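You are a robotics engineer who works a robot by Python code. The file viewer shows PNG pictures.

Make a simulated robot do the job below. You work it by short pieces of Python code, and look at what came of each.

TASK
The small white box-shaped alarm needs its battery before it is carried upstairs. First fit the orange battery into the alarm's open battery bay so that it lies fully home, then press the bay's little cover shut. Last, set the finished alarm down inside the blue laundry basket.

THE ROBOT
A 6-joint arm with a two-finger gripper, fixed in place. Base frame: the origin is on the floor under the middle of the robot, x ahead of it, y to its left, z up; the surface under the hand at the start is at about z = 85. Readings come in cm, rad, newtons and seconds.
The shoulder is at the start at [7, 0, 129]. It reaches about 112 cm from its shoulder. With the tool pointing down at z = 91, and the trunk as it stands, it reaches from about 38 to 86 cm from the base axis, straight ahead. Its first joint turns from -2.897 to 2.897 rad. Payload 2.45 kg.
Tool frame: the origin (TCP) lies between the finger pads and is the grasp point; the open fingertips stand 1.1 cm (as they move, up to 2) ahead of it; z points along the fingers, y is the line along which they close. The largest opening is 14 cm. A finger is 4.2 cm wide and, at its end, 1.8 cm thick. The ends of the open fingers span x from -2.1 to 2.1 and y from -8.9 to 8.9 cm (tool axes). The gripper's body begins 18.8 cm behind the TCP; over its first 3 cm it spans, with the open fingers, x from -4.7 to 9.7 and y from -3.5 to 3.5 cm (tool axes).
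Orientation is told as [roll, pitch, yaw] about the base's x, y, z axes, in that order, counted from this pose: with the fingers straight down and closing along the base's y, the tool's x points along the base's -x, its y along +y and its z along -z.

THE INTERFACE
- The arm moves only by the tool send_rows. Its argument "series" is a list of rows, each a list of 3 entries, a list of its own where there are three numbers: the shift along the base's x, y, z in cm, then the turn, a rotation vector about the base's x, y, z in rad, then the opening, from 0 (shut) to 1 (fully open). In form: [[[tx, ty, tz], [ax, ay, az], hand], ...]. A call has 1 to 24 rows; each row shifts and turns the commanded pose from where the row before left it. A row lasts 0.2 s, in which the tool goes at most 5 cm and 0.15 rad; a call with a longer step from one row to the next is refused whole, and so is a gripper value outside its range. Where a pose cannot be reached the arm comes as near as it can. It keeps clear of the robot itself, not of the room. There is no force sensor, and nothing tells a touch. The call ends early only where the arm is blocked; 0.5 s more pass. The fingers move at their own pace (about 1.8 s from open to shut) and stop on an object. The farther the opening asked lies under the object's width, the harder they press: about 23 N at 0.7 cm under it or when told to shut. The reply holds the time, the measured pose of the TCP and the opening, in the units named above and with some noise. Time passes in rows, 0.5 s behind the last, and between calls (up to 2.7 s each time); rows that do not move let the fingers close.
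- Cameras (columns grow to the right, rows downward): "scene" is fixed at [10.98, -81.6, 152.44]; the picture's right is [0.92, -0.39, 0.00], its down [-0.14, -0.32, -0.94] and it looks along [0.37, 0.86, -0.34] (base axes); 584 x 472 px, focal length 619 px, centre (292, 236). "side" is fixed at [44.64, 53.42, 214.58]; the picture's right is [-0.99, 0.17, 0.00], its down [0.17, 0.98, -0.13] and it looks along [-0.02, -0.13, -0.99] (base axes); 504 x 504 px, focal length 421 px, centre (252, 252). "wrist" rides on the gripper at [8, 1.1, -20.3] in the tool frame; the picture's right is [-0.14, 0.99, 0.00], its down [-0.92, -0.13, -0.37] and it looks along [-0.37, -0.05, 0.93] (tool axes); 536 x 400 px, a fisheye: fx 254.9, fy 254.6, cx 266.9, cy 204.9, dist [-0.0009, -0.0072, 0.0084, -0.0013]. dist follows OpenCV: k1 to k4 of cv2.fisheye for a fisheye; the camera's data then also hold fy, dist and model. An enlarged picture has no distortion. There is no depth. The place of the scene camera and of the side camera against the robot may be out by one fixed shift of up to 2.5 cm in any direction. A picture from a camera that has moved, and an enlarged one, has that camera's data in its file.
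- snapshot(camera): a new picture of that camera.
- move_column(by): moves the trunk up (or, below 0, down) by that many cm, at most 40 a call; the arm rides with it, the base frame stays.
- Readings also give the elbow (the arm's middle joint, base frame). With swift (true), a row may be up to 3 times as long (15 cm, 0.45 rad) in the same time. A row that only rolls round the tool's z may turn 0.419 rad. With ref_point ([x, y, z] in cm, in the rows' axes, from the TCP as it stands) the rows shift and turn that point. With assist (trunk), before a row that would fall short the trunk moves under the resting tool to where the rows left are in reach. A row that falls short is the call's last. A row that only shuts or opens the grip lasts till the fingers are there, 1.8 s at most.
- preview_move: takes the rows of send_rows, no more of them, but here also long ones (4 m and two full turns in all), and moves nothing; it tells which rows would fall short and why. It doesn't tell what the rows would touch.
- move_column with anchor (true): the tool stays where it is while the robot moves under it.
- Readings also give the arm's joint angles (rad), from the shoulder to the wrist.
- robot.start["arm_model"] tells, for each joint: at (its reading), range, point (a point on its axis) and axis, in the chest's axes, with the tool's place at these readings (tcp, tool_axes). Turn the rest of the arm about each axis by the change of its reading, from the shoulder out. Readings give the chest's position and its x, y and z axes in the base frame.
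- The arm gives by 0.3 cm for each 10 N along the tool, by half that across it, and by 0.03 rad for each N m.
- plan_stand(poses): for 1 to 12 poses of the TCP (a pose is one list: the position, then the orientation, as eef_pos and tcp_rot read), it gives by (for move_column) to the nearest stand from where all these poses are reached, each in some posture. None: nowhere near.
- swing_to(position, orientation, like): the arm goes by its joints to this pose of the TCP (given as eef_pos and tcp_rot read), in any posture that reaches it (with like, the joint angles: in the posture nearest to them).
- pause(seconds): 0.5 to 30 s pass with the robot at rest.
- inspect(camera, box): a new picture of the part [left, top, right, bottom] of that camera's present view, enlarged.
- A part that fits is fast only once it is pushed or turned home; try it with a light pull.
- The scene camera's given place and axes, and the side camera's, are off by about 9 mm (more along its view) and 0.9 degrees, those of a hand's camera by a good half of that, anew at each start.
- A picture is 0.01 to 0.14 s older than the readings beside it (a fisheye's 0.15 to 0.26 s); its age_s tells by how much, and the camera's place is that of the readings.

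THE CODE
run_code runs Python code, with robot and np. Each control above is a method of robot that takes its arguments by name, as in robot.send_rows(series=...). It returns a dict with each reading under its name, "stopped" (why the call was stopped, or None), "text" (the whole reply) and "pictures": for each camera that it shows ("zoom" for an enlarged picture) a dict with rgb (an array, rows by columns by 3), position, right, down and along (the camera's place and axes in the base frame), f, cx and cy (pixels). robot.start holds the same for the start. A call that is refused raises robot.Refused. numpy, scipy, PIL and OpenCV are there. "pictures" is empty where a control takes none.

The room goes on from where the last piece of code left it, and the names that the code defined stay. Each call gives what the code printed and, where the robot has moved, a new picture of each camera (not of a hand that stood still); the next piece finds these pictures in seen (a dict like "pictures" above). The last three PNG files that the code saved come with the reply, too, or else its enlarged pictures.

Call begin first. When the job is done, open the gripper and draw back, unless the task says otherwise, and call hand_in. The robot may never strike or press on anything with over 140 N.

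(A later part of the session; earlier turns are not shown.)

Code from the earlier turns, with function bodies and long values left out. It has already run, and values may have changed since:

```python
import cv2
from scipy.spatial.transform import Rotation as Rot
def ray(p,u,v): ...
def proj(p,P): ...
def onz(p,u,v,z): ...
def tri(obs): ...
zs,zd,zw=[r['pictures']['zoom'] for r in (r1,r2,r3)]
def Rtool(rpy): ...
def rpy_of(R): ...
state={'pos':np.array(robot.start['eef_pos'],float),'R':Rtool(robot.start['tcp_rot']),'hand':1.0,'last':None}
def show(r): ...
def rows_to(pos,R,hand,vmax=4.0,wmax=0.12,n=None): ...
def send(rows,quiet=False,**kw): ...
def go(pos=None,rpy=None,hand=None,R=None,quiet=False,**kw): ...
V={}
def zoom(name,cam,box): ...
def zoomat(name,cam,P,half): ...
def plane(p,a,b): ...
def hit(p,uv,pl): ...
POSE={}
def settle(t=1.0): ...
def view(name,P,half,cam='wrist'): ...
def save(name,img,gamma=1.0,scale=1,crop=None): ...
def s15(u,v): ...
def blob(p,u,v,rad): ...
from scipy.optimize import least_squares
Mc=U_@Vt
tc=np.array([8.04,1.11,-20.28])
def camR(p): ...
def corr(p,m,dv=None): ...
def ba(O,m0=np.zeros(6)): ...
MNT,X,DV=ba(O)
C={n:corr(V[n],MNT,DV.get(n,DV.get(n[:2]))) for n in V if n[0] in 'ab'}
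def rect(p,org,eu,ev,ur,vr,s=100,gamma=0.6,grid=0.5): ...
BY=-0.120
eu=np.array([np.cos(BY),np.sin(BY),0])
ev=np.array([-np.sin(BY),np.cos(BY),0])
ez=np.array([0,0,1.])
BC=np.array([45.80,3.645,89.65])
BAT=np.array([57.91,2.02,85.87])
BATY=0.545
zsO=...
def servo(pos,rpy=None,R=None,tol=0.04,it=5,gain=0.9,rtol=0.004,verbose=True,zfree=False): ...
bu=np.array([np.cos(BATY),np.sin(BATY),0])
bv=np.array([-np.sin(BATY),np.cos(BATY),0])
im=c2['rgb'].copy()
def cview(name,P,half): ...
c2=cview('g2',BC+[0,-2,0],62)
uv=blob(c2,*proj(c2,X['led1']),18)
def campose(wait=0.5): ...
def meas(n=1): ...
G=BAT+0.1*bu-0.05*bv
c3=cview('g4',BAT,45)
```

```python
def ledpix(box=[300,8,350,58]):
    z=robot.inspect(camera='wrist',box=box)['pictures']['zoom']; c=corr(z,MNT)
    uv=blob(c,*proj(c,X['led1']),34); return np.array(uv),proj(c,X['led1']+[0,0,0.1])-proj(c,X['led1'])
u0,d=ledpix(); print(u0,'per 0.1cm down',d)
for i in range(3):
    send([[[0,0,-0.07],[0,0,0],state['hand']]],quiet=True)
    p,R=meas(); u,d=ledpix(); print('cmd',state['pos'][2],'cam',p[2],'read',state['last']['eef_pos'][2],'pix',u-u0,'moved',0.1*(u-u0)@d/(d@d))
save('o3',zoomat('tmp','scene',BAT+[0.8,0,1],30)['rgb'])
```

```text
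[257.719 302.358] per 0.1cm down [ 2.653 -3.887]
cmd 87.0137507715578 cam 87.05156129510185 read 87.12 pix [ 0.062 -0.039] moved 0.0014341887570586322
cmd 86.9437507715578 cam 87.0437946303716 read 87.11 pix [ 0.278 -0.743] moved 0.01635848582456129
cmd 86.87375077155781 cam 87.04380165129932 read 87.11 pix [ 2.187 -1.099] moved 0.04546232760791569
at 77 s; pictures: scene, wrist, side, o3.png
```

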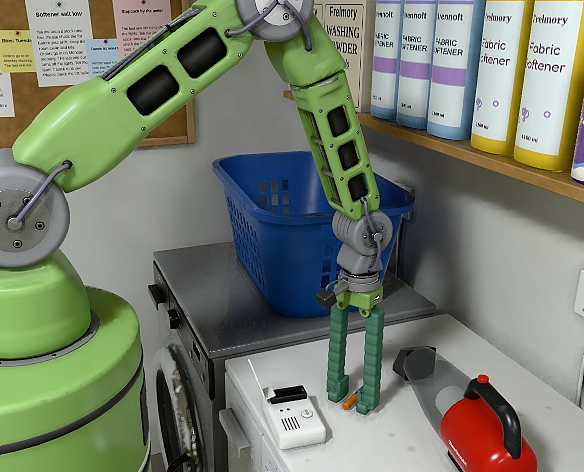

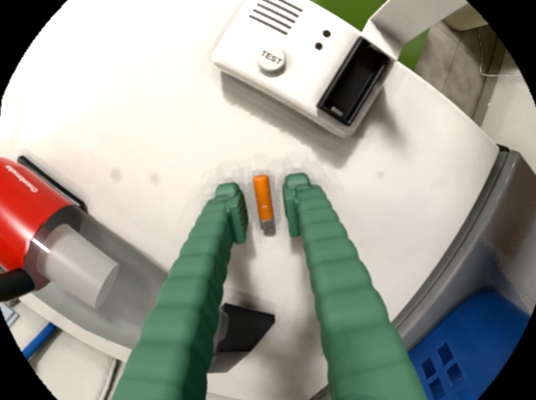

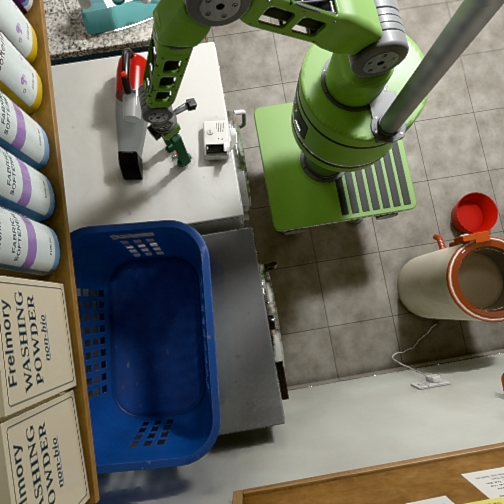

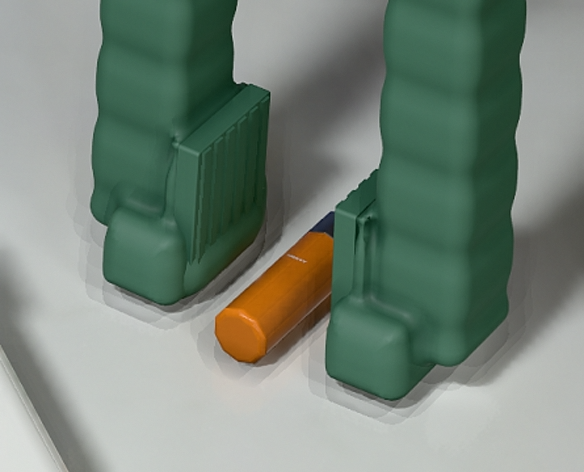

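```python
send([[[0,0,87.12-state['pos'][2]],[0,0,0],state['hand']]],quiet=True)
u,d=ledpix(); print('moved',0.1*(u-u0)@d/(d@d))
go(hand=1.7/14,n=1)
go(hand=0.95/14,n=1); show(settle(1.0))
c3=cview('g5',BAT,45)
save('o1',rect(c3,[BAT[0],BAT[1],85.8],bu,bv,(-4,4),(-2.5,2.5),s=100,gamma=0.9))
save('o3',zoomat('tmp','scene',BAT+[0.8,0,1],30)['rgb'])
```

```text
moved 0.023750008330026027
t 78.0 pos [58.0, 1.95, 87.13] rot [0.001, 0.001, 0.545] w 1.72 stop None q [-0.038, 0.846, 0.0, 1.936, 0.003, 0.361, -0.511]
t 78.8 pos [58.01, 1.95, 87.12] rot [0.001, 0.001, 0.545] w 1.34 stop None q [-0.038, 0.846, 0.0, 1.936, 0.003, 0.361, -0.511]
t 79.8 pos [58.01, 1.95, 87.12] rot [0.001, 0.001, 0.545] w 1.34 stop None q [-0.038, 0.846, 0.0, 1.936, 0.003, 0.361, -0.511]
at 80 s; pictures: scene, wrist, side, o1.png, o3.png
```

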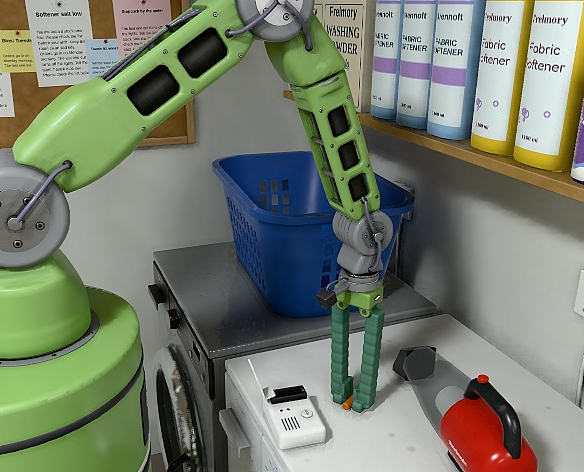

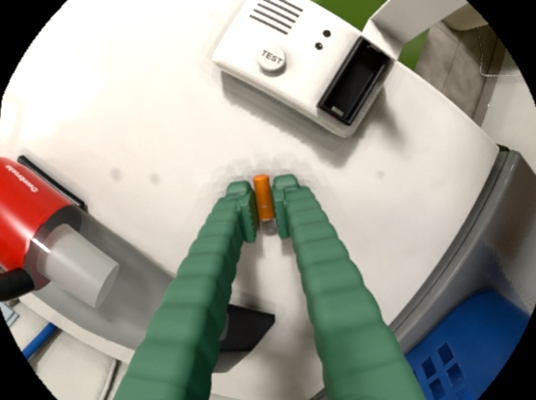

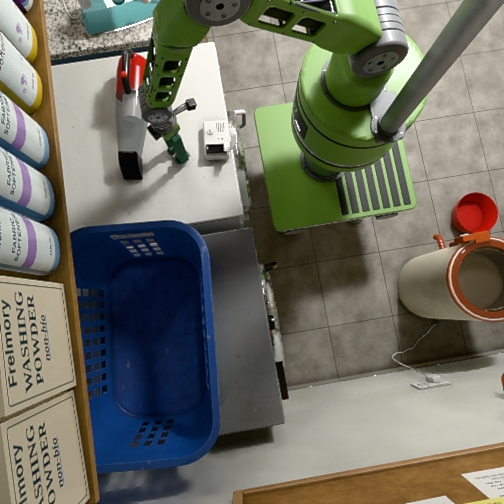

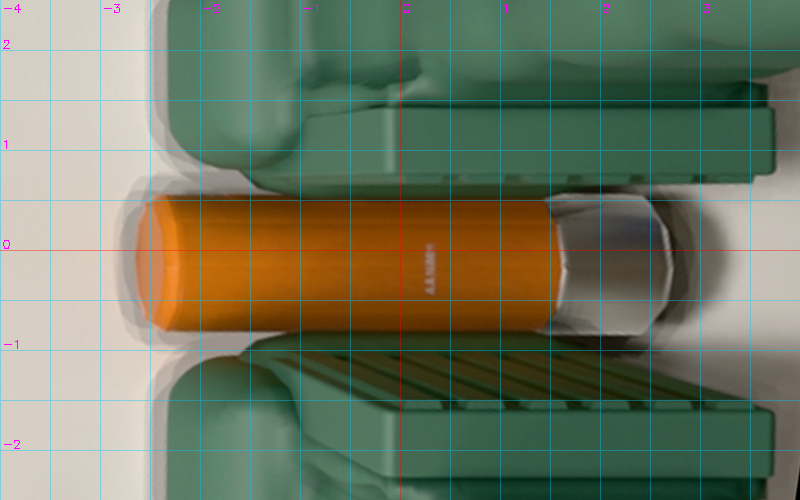

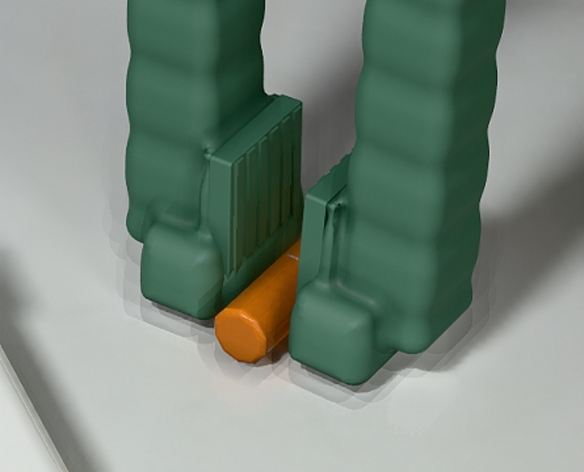

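```python
HB=[222,160,306,244]
def toolcam(z):
    c=corr(z,MNT); Rt=camR(z)@Mc.T; p=np.array(z['position'])-Rt@tc
    q=dict(c); q['position']=Rt.T@(c['position']-p)
    for k in ('right','down','along'): q[k]=Rt.T@c[k]
    return q
def inhand(zt=1.28,gamma=0.9):
    z=robot.inspect(camera='wrist',box=HB)['pictures']['zoom']
    return rect(toolcam(z),[0,0,zt],[-1,0,0],[0,1,0],(-4,4),(-1.3,1.3),s=120,gamma=gamma)
h0=inhand()
send([[[0,0,0.2],[0,0,0],state['hand']]]*3); h1=inhand()
show(settle(4)); h2=inhand()
save('o1',np.vstack([h0,h1,h2]))
save('o3',zoomat('tmp','scene',BAT+[0.8,0,1],30)['rgb'])
```

```text
t 80.9 pos [58.01, 1.96, 87.66] rot [0.001, -0.001, 0.545] w 1.34 stop None q [-0.038, 0.834, 0.0, 1.939, 0.003, 0.37, -0.511]
t 84.9 pos [58.01, 1.96, 87.67] rot [0.001, 0.001, 0.545] w 1.34 stop None q [-0.038, 0.834, 0.0, 1.939, 0.003, 0.37, -0.511]
at 85 s; pictures: scene, wrist, side, o1.png, o3.png
```

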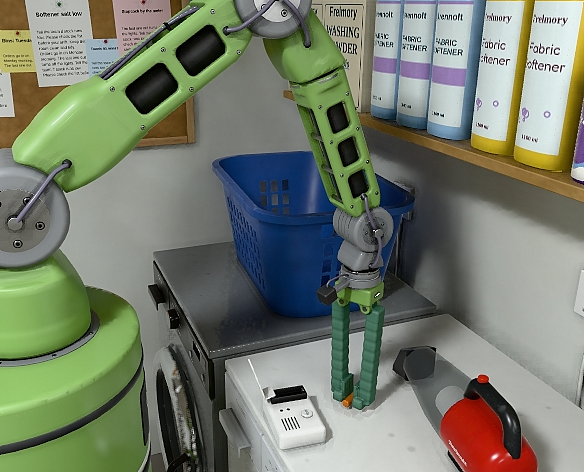

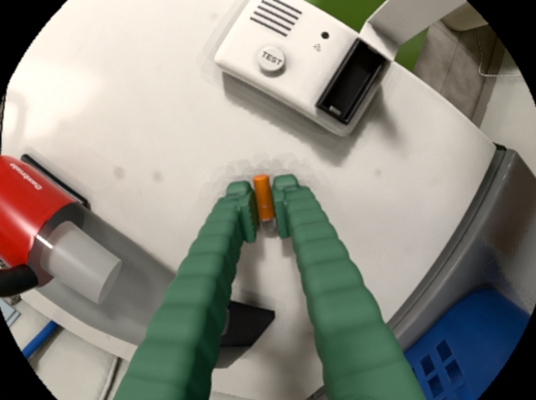

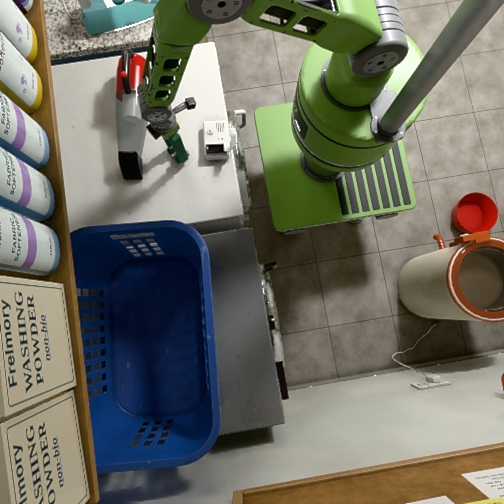

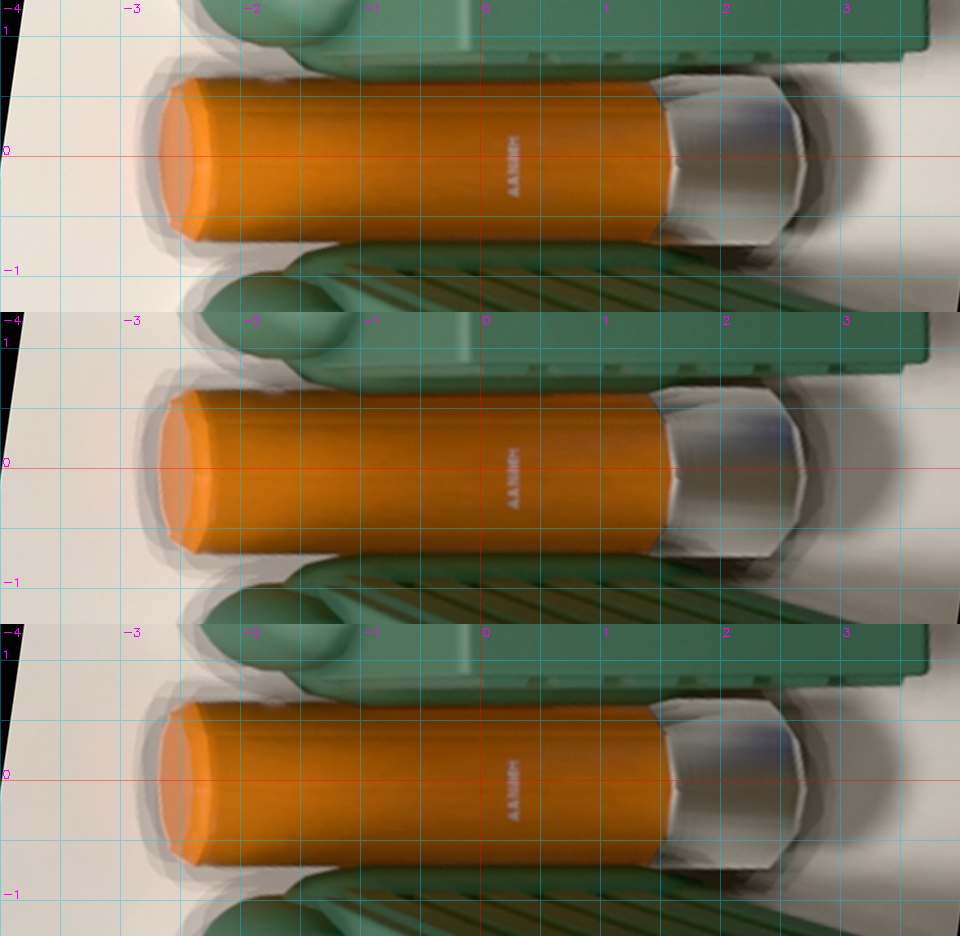

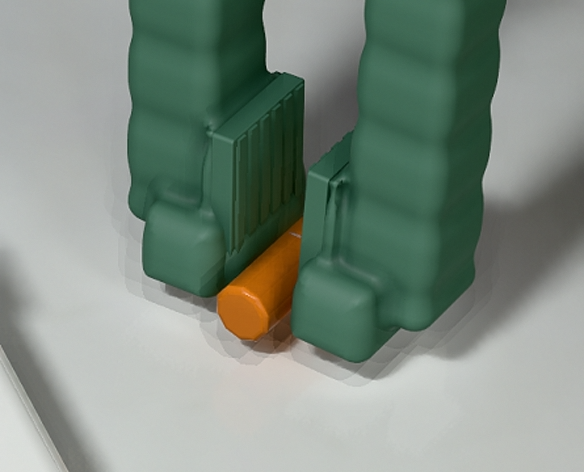

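```python
go([state['pos'][0],state['pos'][1],94.5],vmax=1.5,quiet=True)
T=BC+0.25*eu+0.03*ev
go([T[0],T[1],94.5],[0,0,BY],vmax=1.2,wmax=0.07,quiet=True)
go([T[0],T[1],93.0],vmax=0.5)
p,R=meas(); print((p-BC)@np.array([eu,ev,ez]).T, rpy_of(R))
c=cview('h1',BC+[-1,-2,0],62)
im=c['rgb'].copy()
for k in X:
    u,v=proj(c,X[k]); cv2.drawMarker(im,(int(round(u)),int(round(v))),(255,0,0),cv2.MARKER_CROSS,10,1)
save('o1',im,0.8,1.6)
save('o2',inhand())
save('o3',zoomat('tmp','scene',BC+[0.0,0,1.5],30)['rgb'],0.8,1.5)
```

```text
t 90.0 pos [46.08, 3.59, 93.02] rot [-0.001, -0.001, -0.12] w 1.34 stop None q [-0.091, 0.588, 0.0, 2.321, -0.009, 0.232, 0.22]
[ 0.203 -0.096  3.321] [-0.001 -0.001 -0.12 ]
at 90 s; pictures: scene, wrist, side, o1.png, o2.png, o3.png
```

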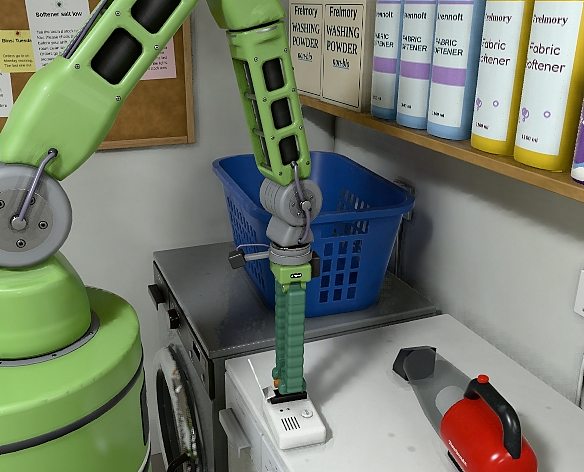

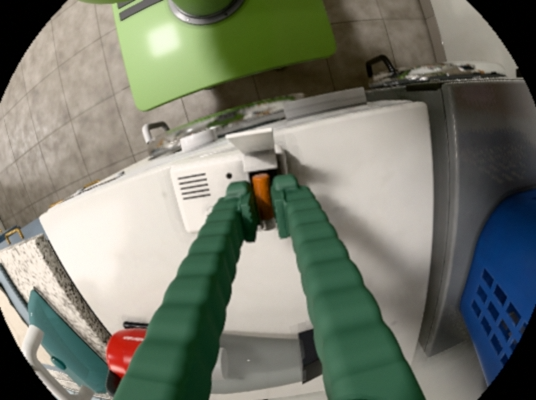

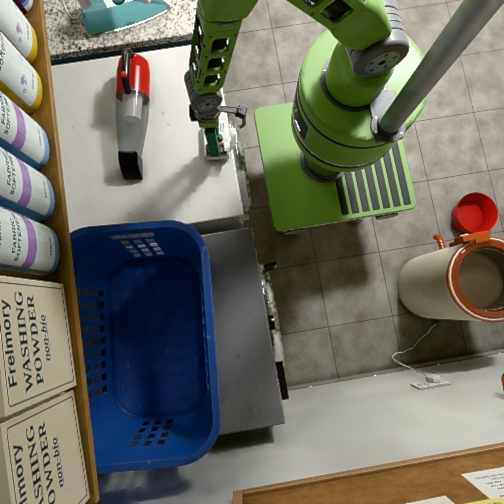

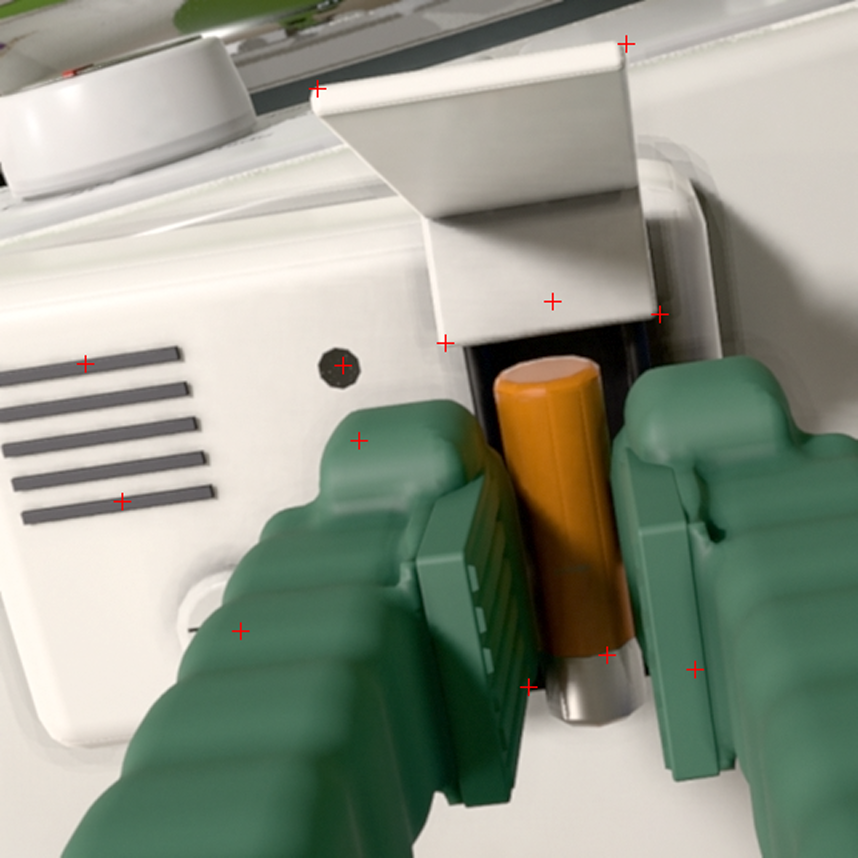

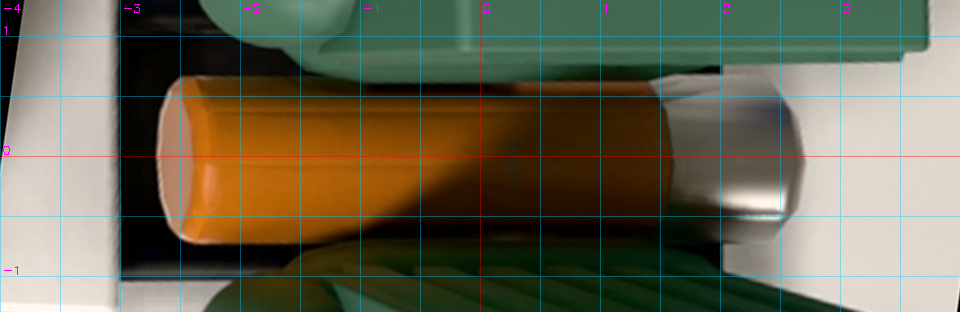

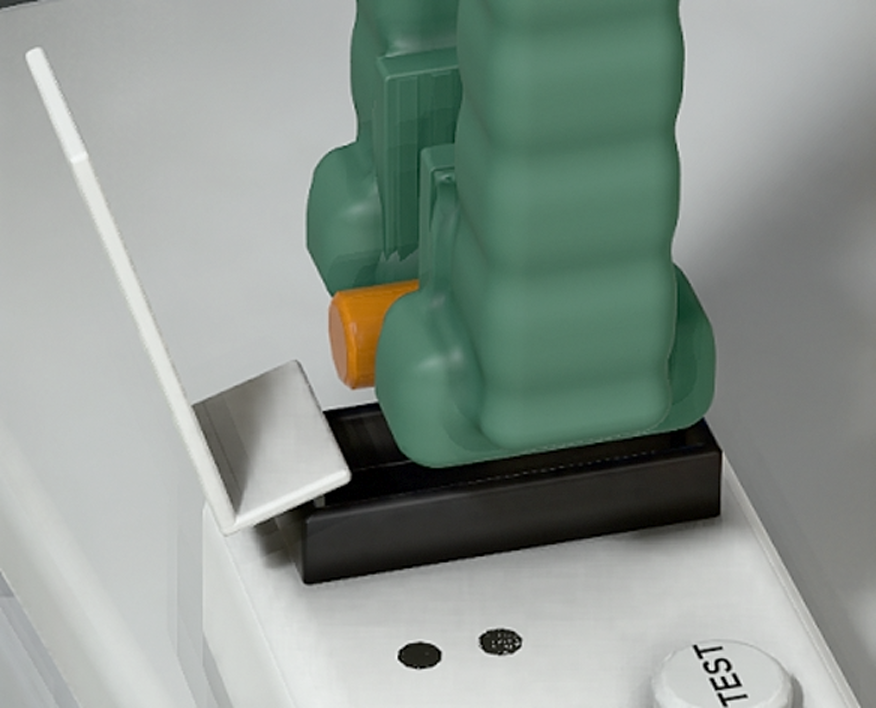

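```python
EB=np.array([eu,ev,ez])
def rel(verbose=True):
    state['last']=robot.pause(seconds=0.5)
    c=cview('tmp',X['led1'],22)
    uv=blob(c,*proj(c,X['led1']),45)
    off=onz(c,*uv,X['led1'][2])-X['led1']; p=POSE['tmp'][0]-off
    q=EB@(p-BC)
    if verbose: print('rel',q,'off',off,'cmd',EB@(state['pos']-BC),'read',EB@(np.array(state['last']['eef_pos'])-BC),'rpy',POSE['tmp'][1])
    return q,off
def step(du=0,dv=0,dz=0,n=1,hand=None):
    d=(du*eu+dv*ev+dz*ez)/n
    return send([[d.tolist(),[0,0,0],state['hand'] if hand is None else hand]]*n,quiet=True)
q,_=rel()
step(0.22-q[0],0.03-q[1],-0.4,2); q,_=rel()
step(0.22-q[0],0.03-q[1],-0.4,2); q,_=rel()
step(0.2-q[0],0.03-q[1],-0.35,2); q,_=rel()
save('o2',inhand(gamma=0.6))
save('o3',zoomat('tmp','scene',BC+[0.0,0,1.5],30)['rgb'],0.7,1.5)
```

```text
rel [ 0.195 -0.03   3.322] off [ 0.003 -0.065  0.   ] cmd [0.25 0.03 3.35] read [ 0.294 -0.02   3.38 ] rpy [-0.001 -0.001 -0.12 ]
rel [ 0.291 -0.023  2.798] off [ 0.08  -0.002  0.   ] cmd [0.275 0.09  2.95 ] read [ 0.308 -0.048  2.83 ] rpy [-0.003 -0.002 -0.121]
rel [0.208 0.141 2.631] off [ 0.163 -0.179  0.   ] cmd [0.204 0.144 2.55 ] read [0.221 0.092 2.57 ] rpy [-0.002 -0.004 -0.119]
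rel [0.178 0.027 2.218] off [-0.033 -0.197  0.   ] cmd [0.197 0.033 2.2  ] read [0.184 0.057 2.15 ] rpy [-0.001 -0.001 -0.119]
at 95 s; pictures: scene, wrist, side, o2.png, o3.png
```

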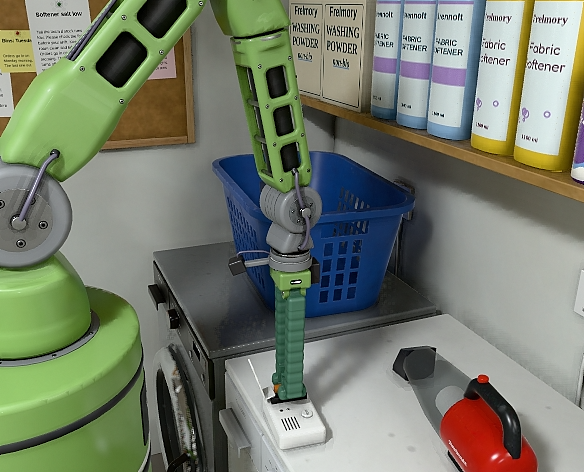

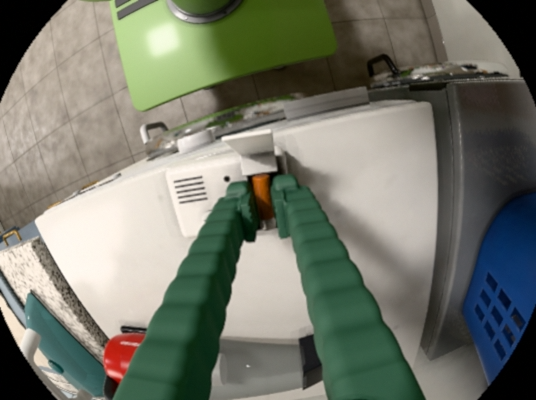

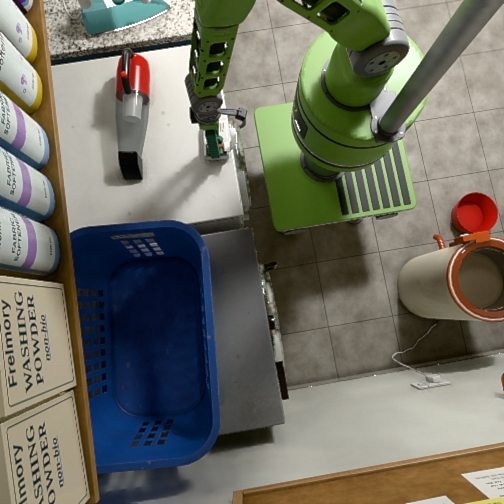

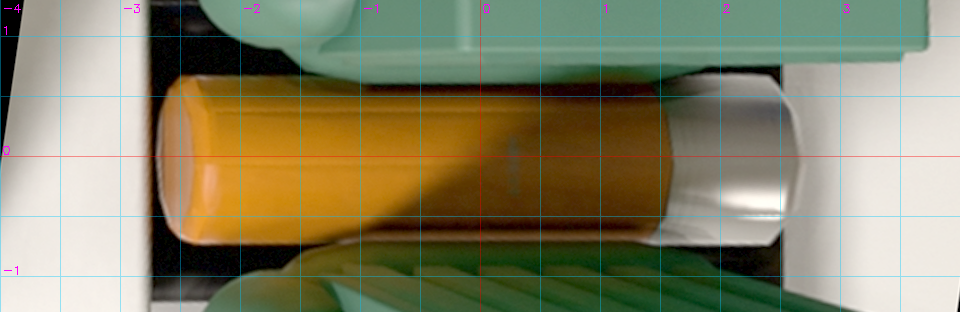

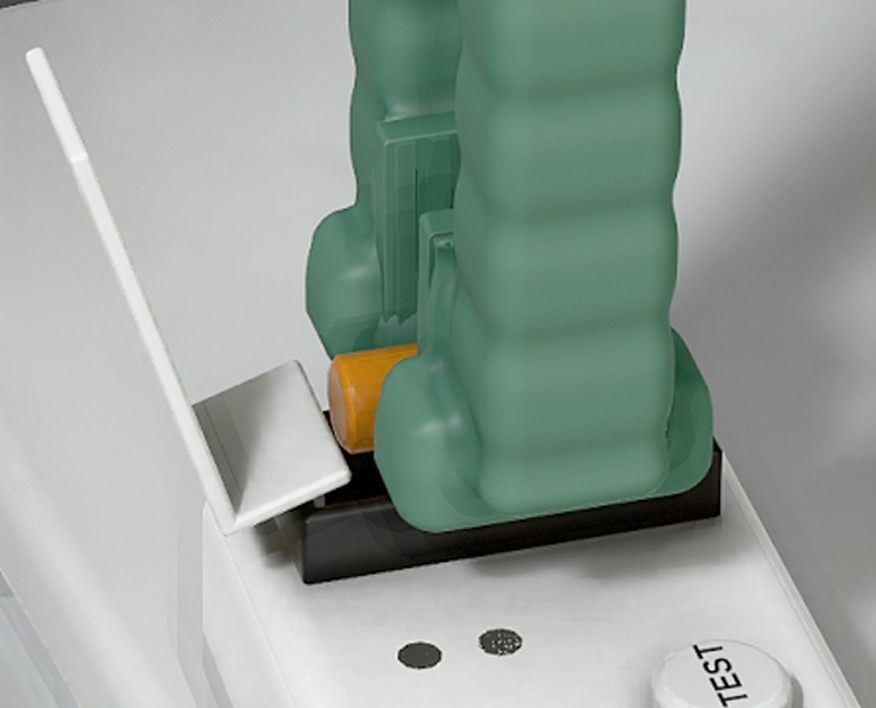

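```python
step(0.06-q[0],0.03-q[1],-0.1,2); q,_=rel(); h0=inhand(gamma=0.6)
step(0.06-q[0],0,-0.12,2); q,_=rel(); h1=inhand(gamma=0.6)
save('o2',np.vstack([h0,h1]))
save('o3',zoomat('tmp','scene',BC+[0.0,0,1.5],30)['rgb'],0.7,1.5)
```

```text
rel [0.089 0.065 2.091] off [0.009 0.068 0.   ] cmd [0.079 0.036 2.1  ] read [ 0.123 -0.101  1.97 ] rpy [-0.002 -0.001 -0.12 ]
rel [0.082 0.06  1.997] off [0.146 0.165 0.   ] cmd [0.049 0.036 1.98 ] read [0.057 0.032 1.97 ] rpy [-0.    -0.001 -0.121]
at 97 s; pictures: scene, wrist, side, o2.png, o3.png
```

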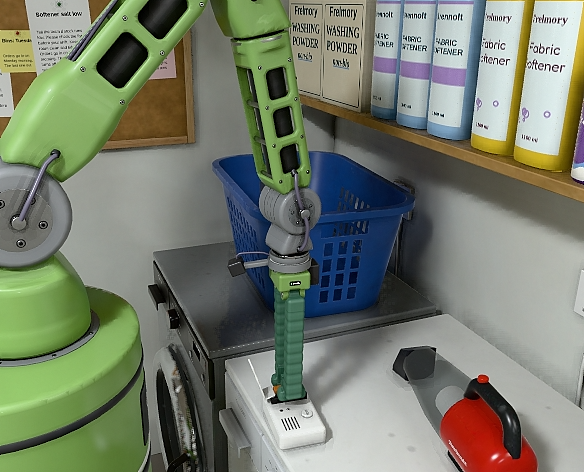

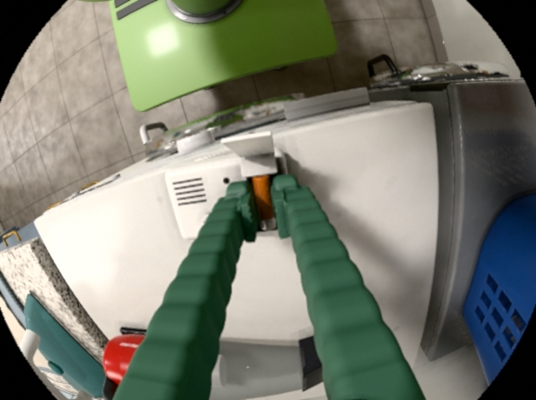

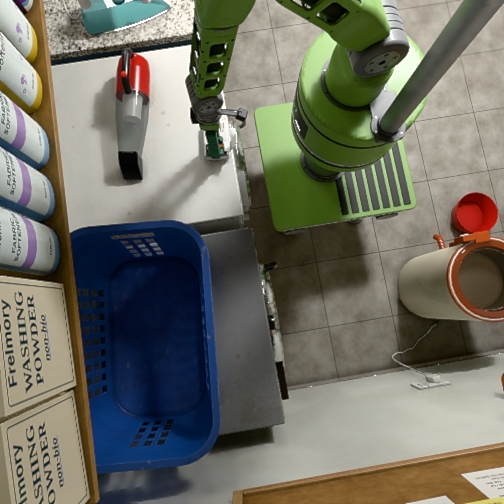

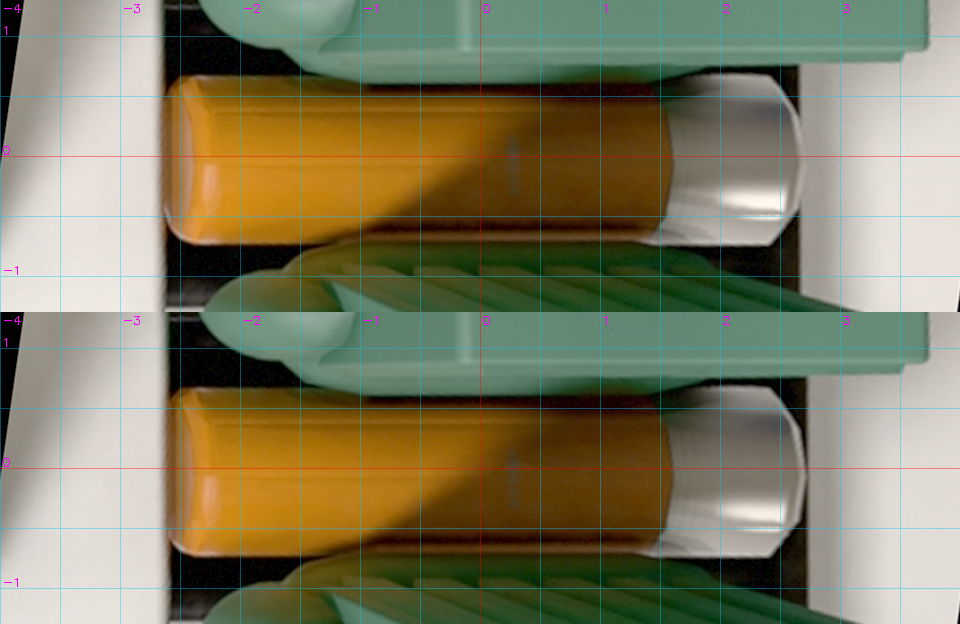

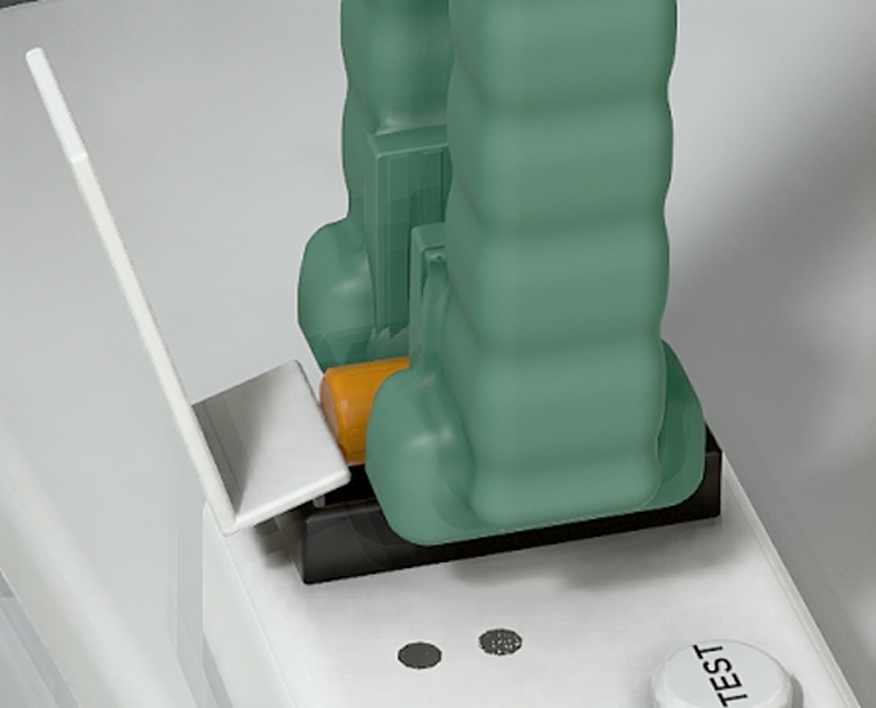

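```python
step(0,0,-0.08,1); q,_=rel(); h0=inhand(gamma=0.6)
step(0,0,-0.08,1); q,_=rel(); h1=inhand(gamma=0.6)
save('o2',np.vstack([h0,h1]))
save('o3',zoomat('tmp','scene',BC+[0.0,0,1.5],30)['rgb'],0.7,1.5)
```

```text
rel [0.079 0.057 1.956] off [0.142 0.162 0.   ] cmd [0.049 0.036 1.9  ] read [0.057 0.032 1.93 ] rpy [-0.001 -0.001 -0.121]
rel [-0.289 -0.347  2.013] off [0.494 0.215 0.   ] cmd [0.049 0.036 1.82 ] read [ 0.285 -0.021  1.87 ] rpy [-0.001 -0.001 -0.12 ]
at 99 s; pictures: scene, wrist, side, o2.png, o3.png
```

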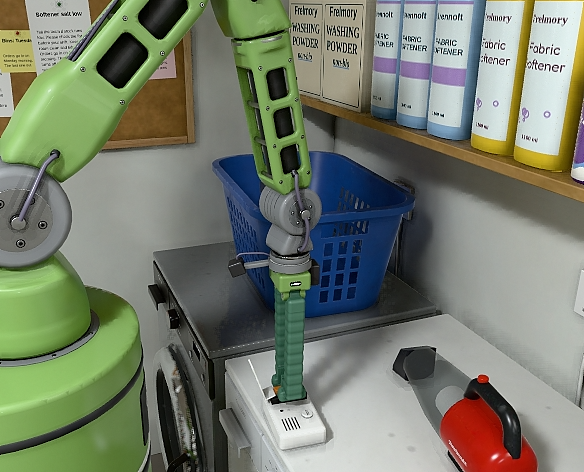

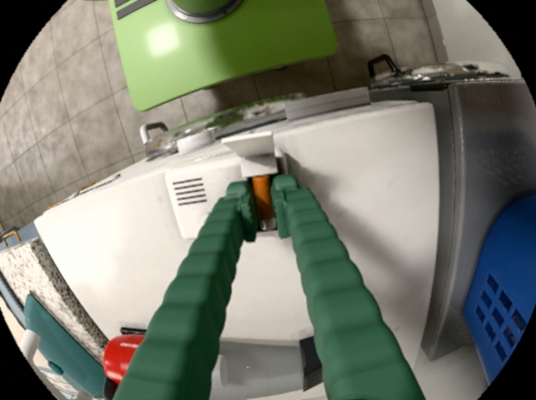

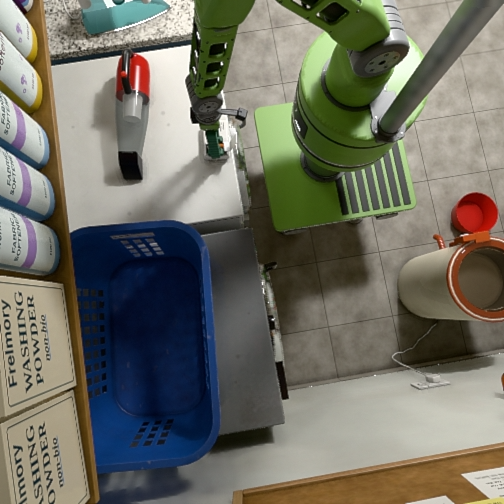

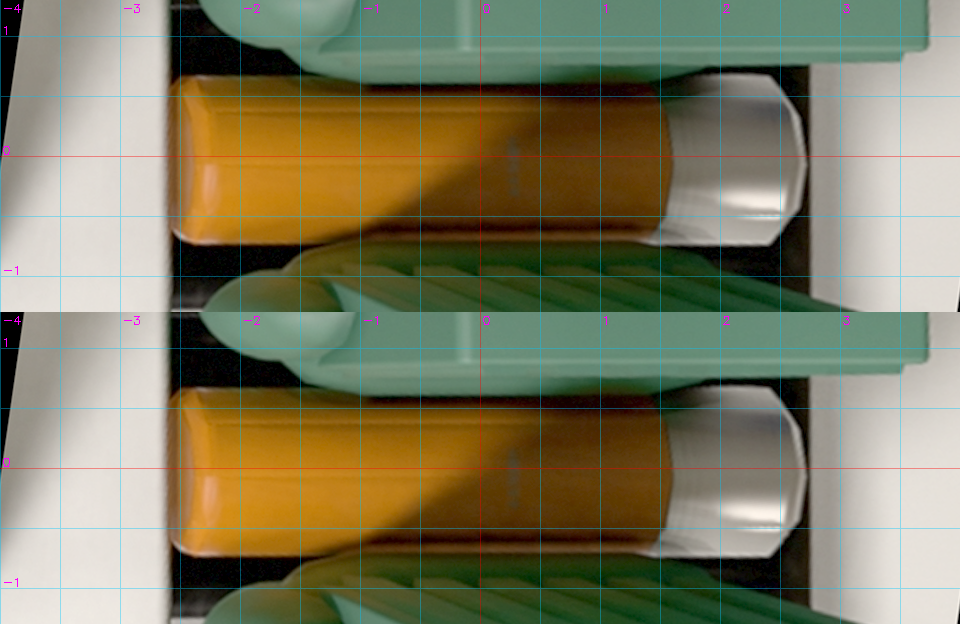

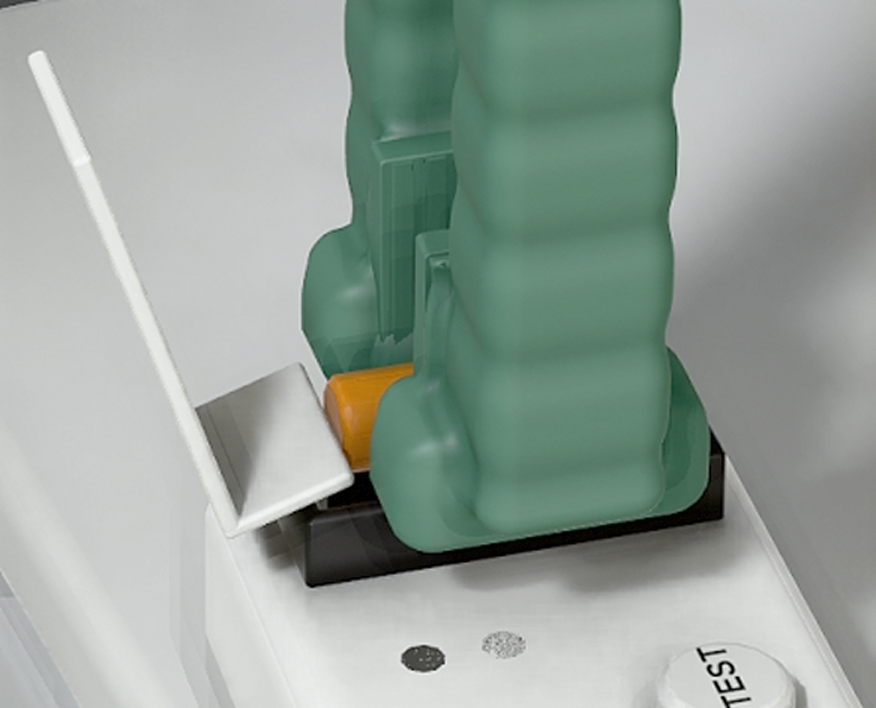

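```python
step(0,0,0.12,1); h0=inhand(gamma=0.6)
go(hand=2.2/14,n=1); show(settle(1.0)); h1=inhand(gamma=0.6)
save('o2',np.vstack([h0,h1]))
save('o3',zoomat('tmp','scene',BC+[0.0,0,1.5],30)['rgb'],0.7,1.5)
```

```text
t 100.1 pos [45.87, 3.57, 91.51] rot [0.0, -0.003, -0.119] w 2.19 stop None q [-0.093, 0.625, 0.0, 2.321, -0.014, 0.195, 0.225]
t 101.1 pos [45.87, 3.57, 91.51] rot [0.0, -0.003, -0.119] w 2.19 stop None q [-0.093, 0.625, 0.0, 2.321, -0.014, 0.195, 0.225]
at 101 s; pictures: scene, wrist, side, o2.png, o3.png
```

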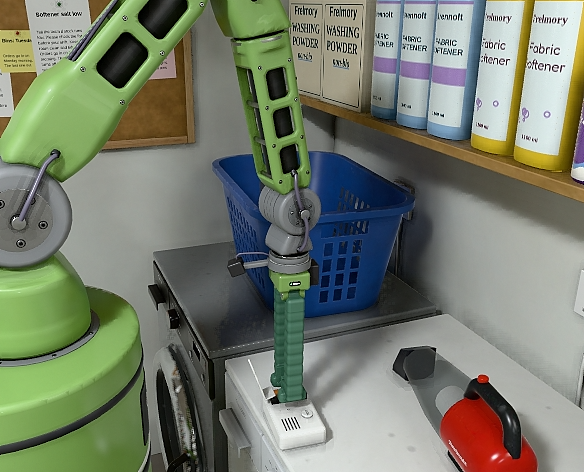

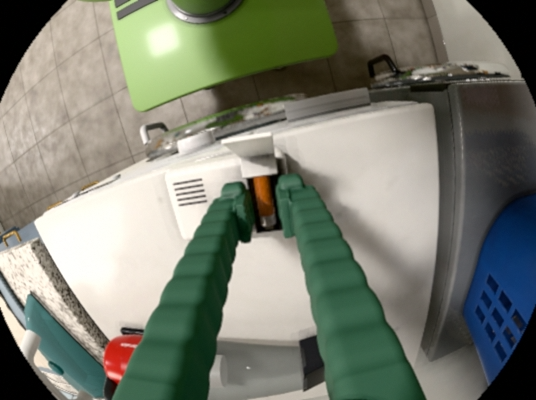

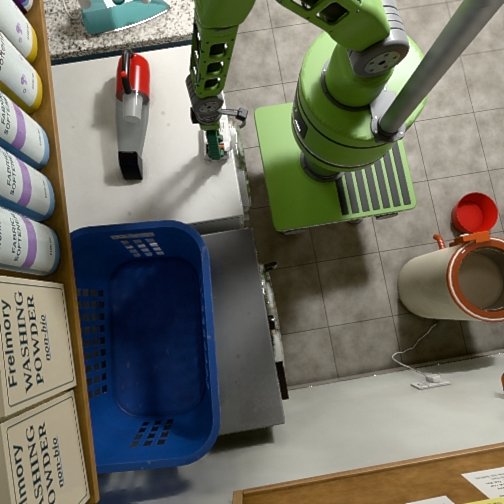

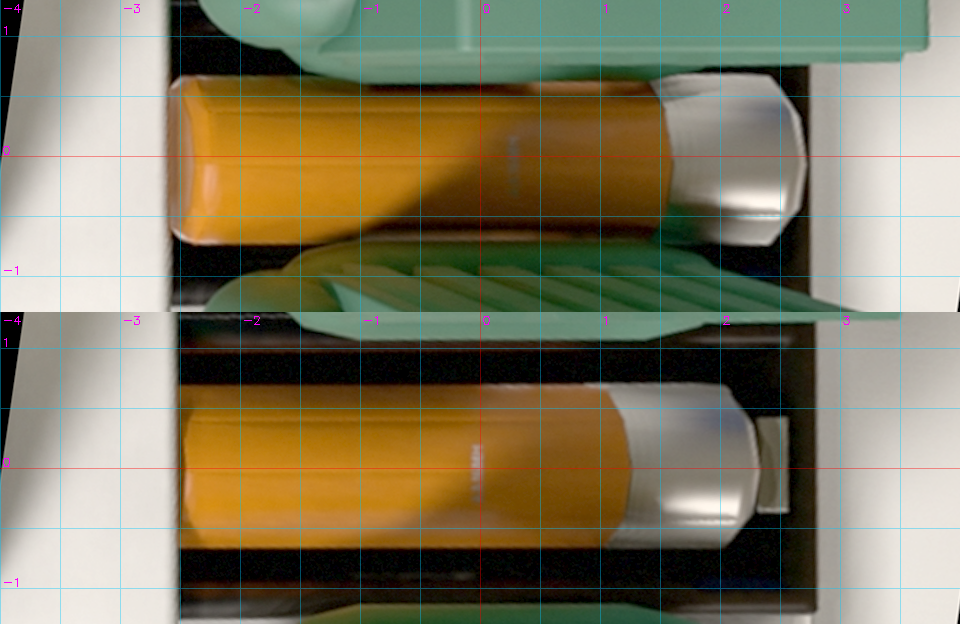

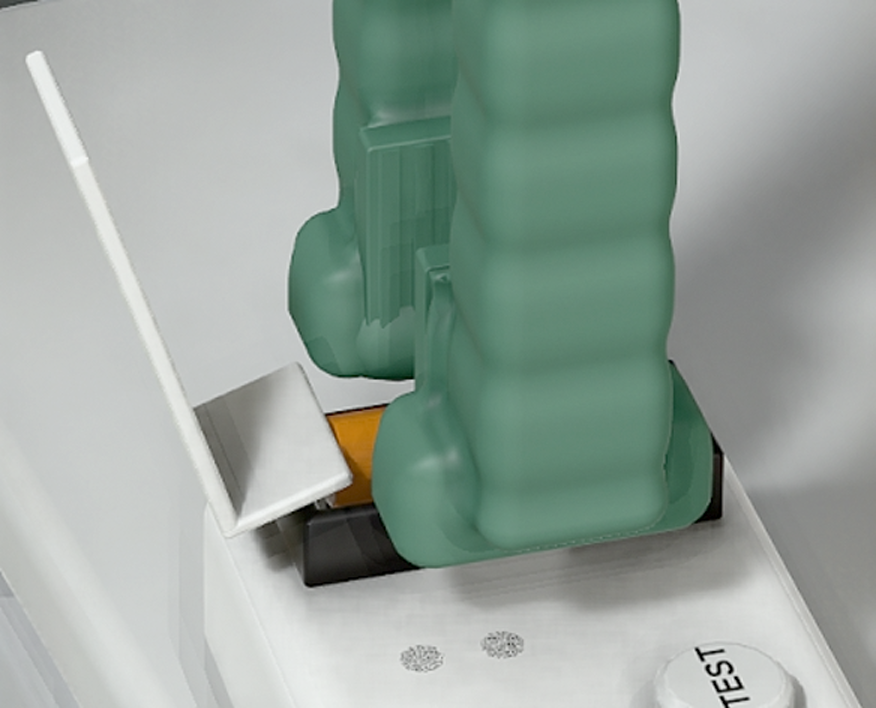

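```python
step(0,0,1.0,2); step(0.8,0,3.0,3); step(3,0,3,3,hand=6/14); show(settle(1.0))
c=cview('i1',BC+[0,-1,0],45)
save('o1',rect(c,BC,eu,ev,(-4,4),(-2,2),s=120,gamma=0.6))
zz=zoomat('i1s','scene',BC+[0.0,0,1.5],30)
save('o3',zz['rgb'],0.7,1.5)
print(EB@(c['position']-BC))
```

```text
t 104.9 pos [49.52, 3.15, 98.55] rot [0.0, -0.003, -0.119] w 5.96 stop None q [-0.075, 0.49, 0.0, 2.229, -0.005, 0.421, 0.199]
[-4.253  1.266 28.425]
at 105 s; pictures: scene, wrist, side, o1.png, o3.png
```

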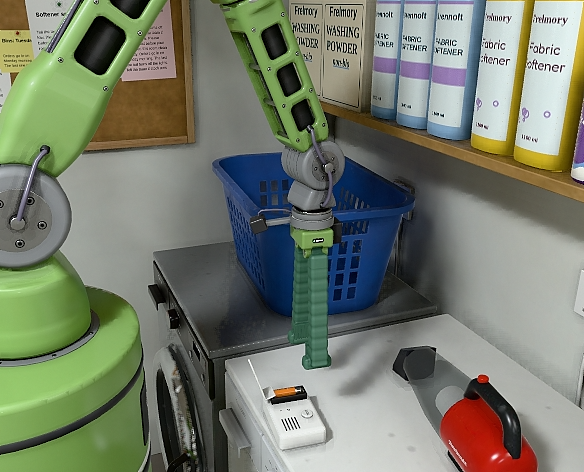

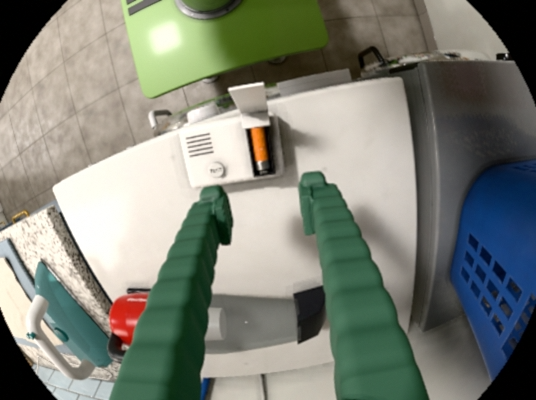

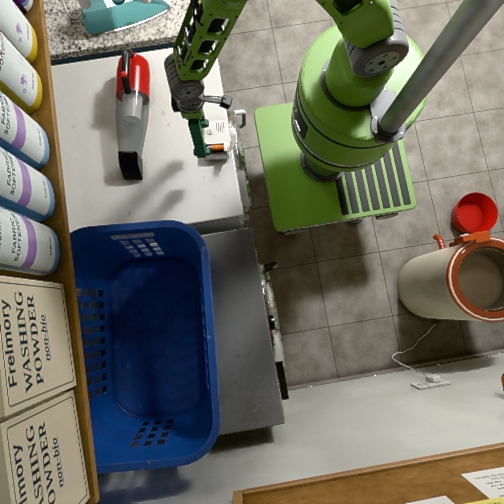

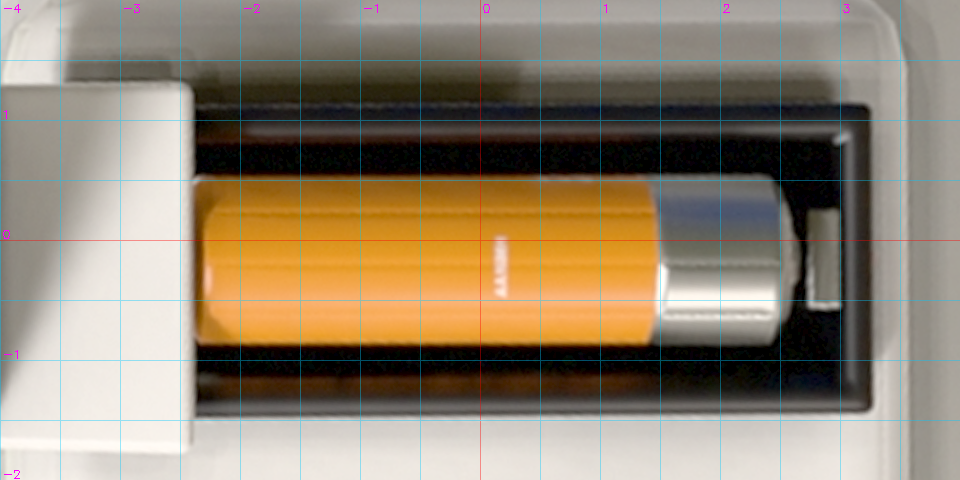

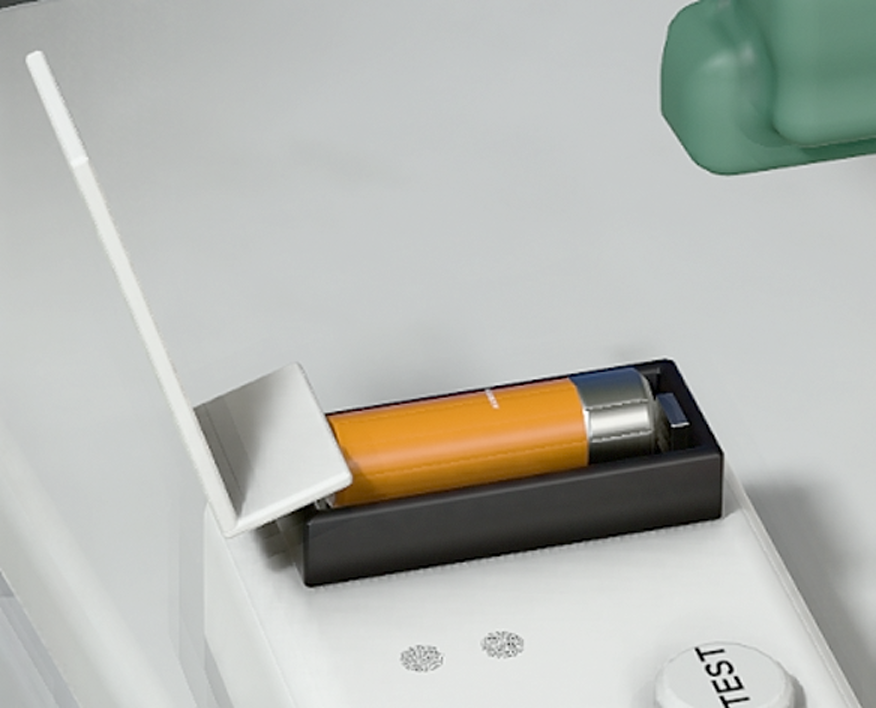

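```python
# scene camera correction from the first close picture (alarm unmoved)
def scorr(p,s):
    q=dict(p); Rc=camR(p)@Rot.from_rotvec(s[3:]).as_matrix(); q['position']=np.array(p['position'])+s[:3]; q['right'],q['down'],q['along']=Rc.T; return q
zsO['batlabel']=(469,202)
use=['led1','led2','flap-y','flap+y','lidtop-y','lidtop+y','batlabel','test']
f=lambda s: np.r_[np.concatenate([(proj(scorr(zs,s),X[k])-zsO[k])/1.5 for k in use]),s[:3]/1.2,s[3:]/0.01]
SS=least_squares(f,np.zeros(6)).x; print(SS,f(SS))
cs=scorr(V['i1s'],SS)
lab_w=proj(C['i1'],BC+0.175*eu-0.22*ev)
con_w=proj(C['i1'],BC+2.86*eu-0.16*ev)
for nm,a,b in [('label',s15(492,398),lab_w),('contact',s15(674,410),con_w)]:
    P,e=tri([(cs,*a),(C['i1'],*b)]); print(nm,EB@(P-BC),e)
# side-on rectification in the plane of the battery axis
save('o1',rect(cs,BC-0.16*ev,eu,ez,(-7,4),(-2,7.5),s=90,gamma=0.7))
print(EB@(cs['position']-BC))
```

```text
[-1.126  0.711  0.222 -0.003  0.001 -0.016] [ 0.613 -0.026  0.149  0.248  0.224 -0.01   0.568  0.903 -0.248  1.021 -0.724 -0.724  0.548  0.317 -1.114 -1.695 -0.938  0.592  0.185 -0.271  0.063
 -1.622]
label [-0.007 -0.168  0.806] [0.06, 0.06]
contact [ 2.797 -0.15   0.101] [0.04, 0.04]
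[-25.568 -88.23   63.012]
at 105 s; pictures: o1.png
```

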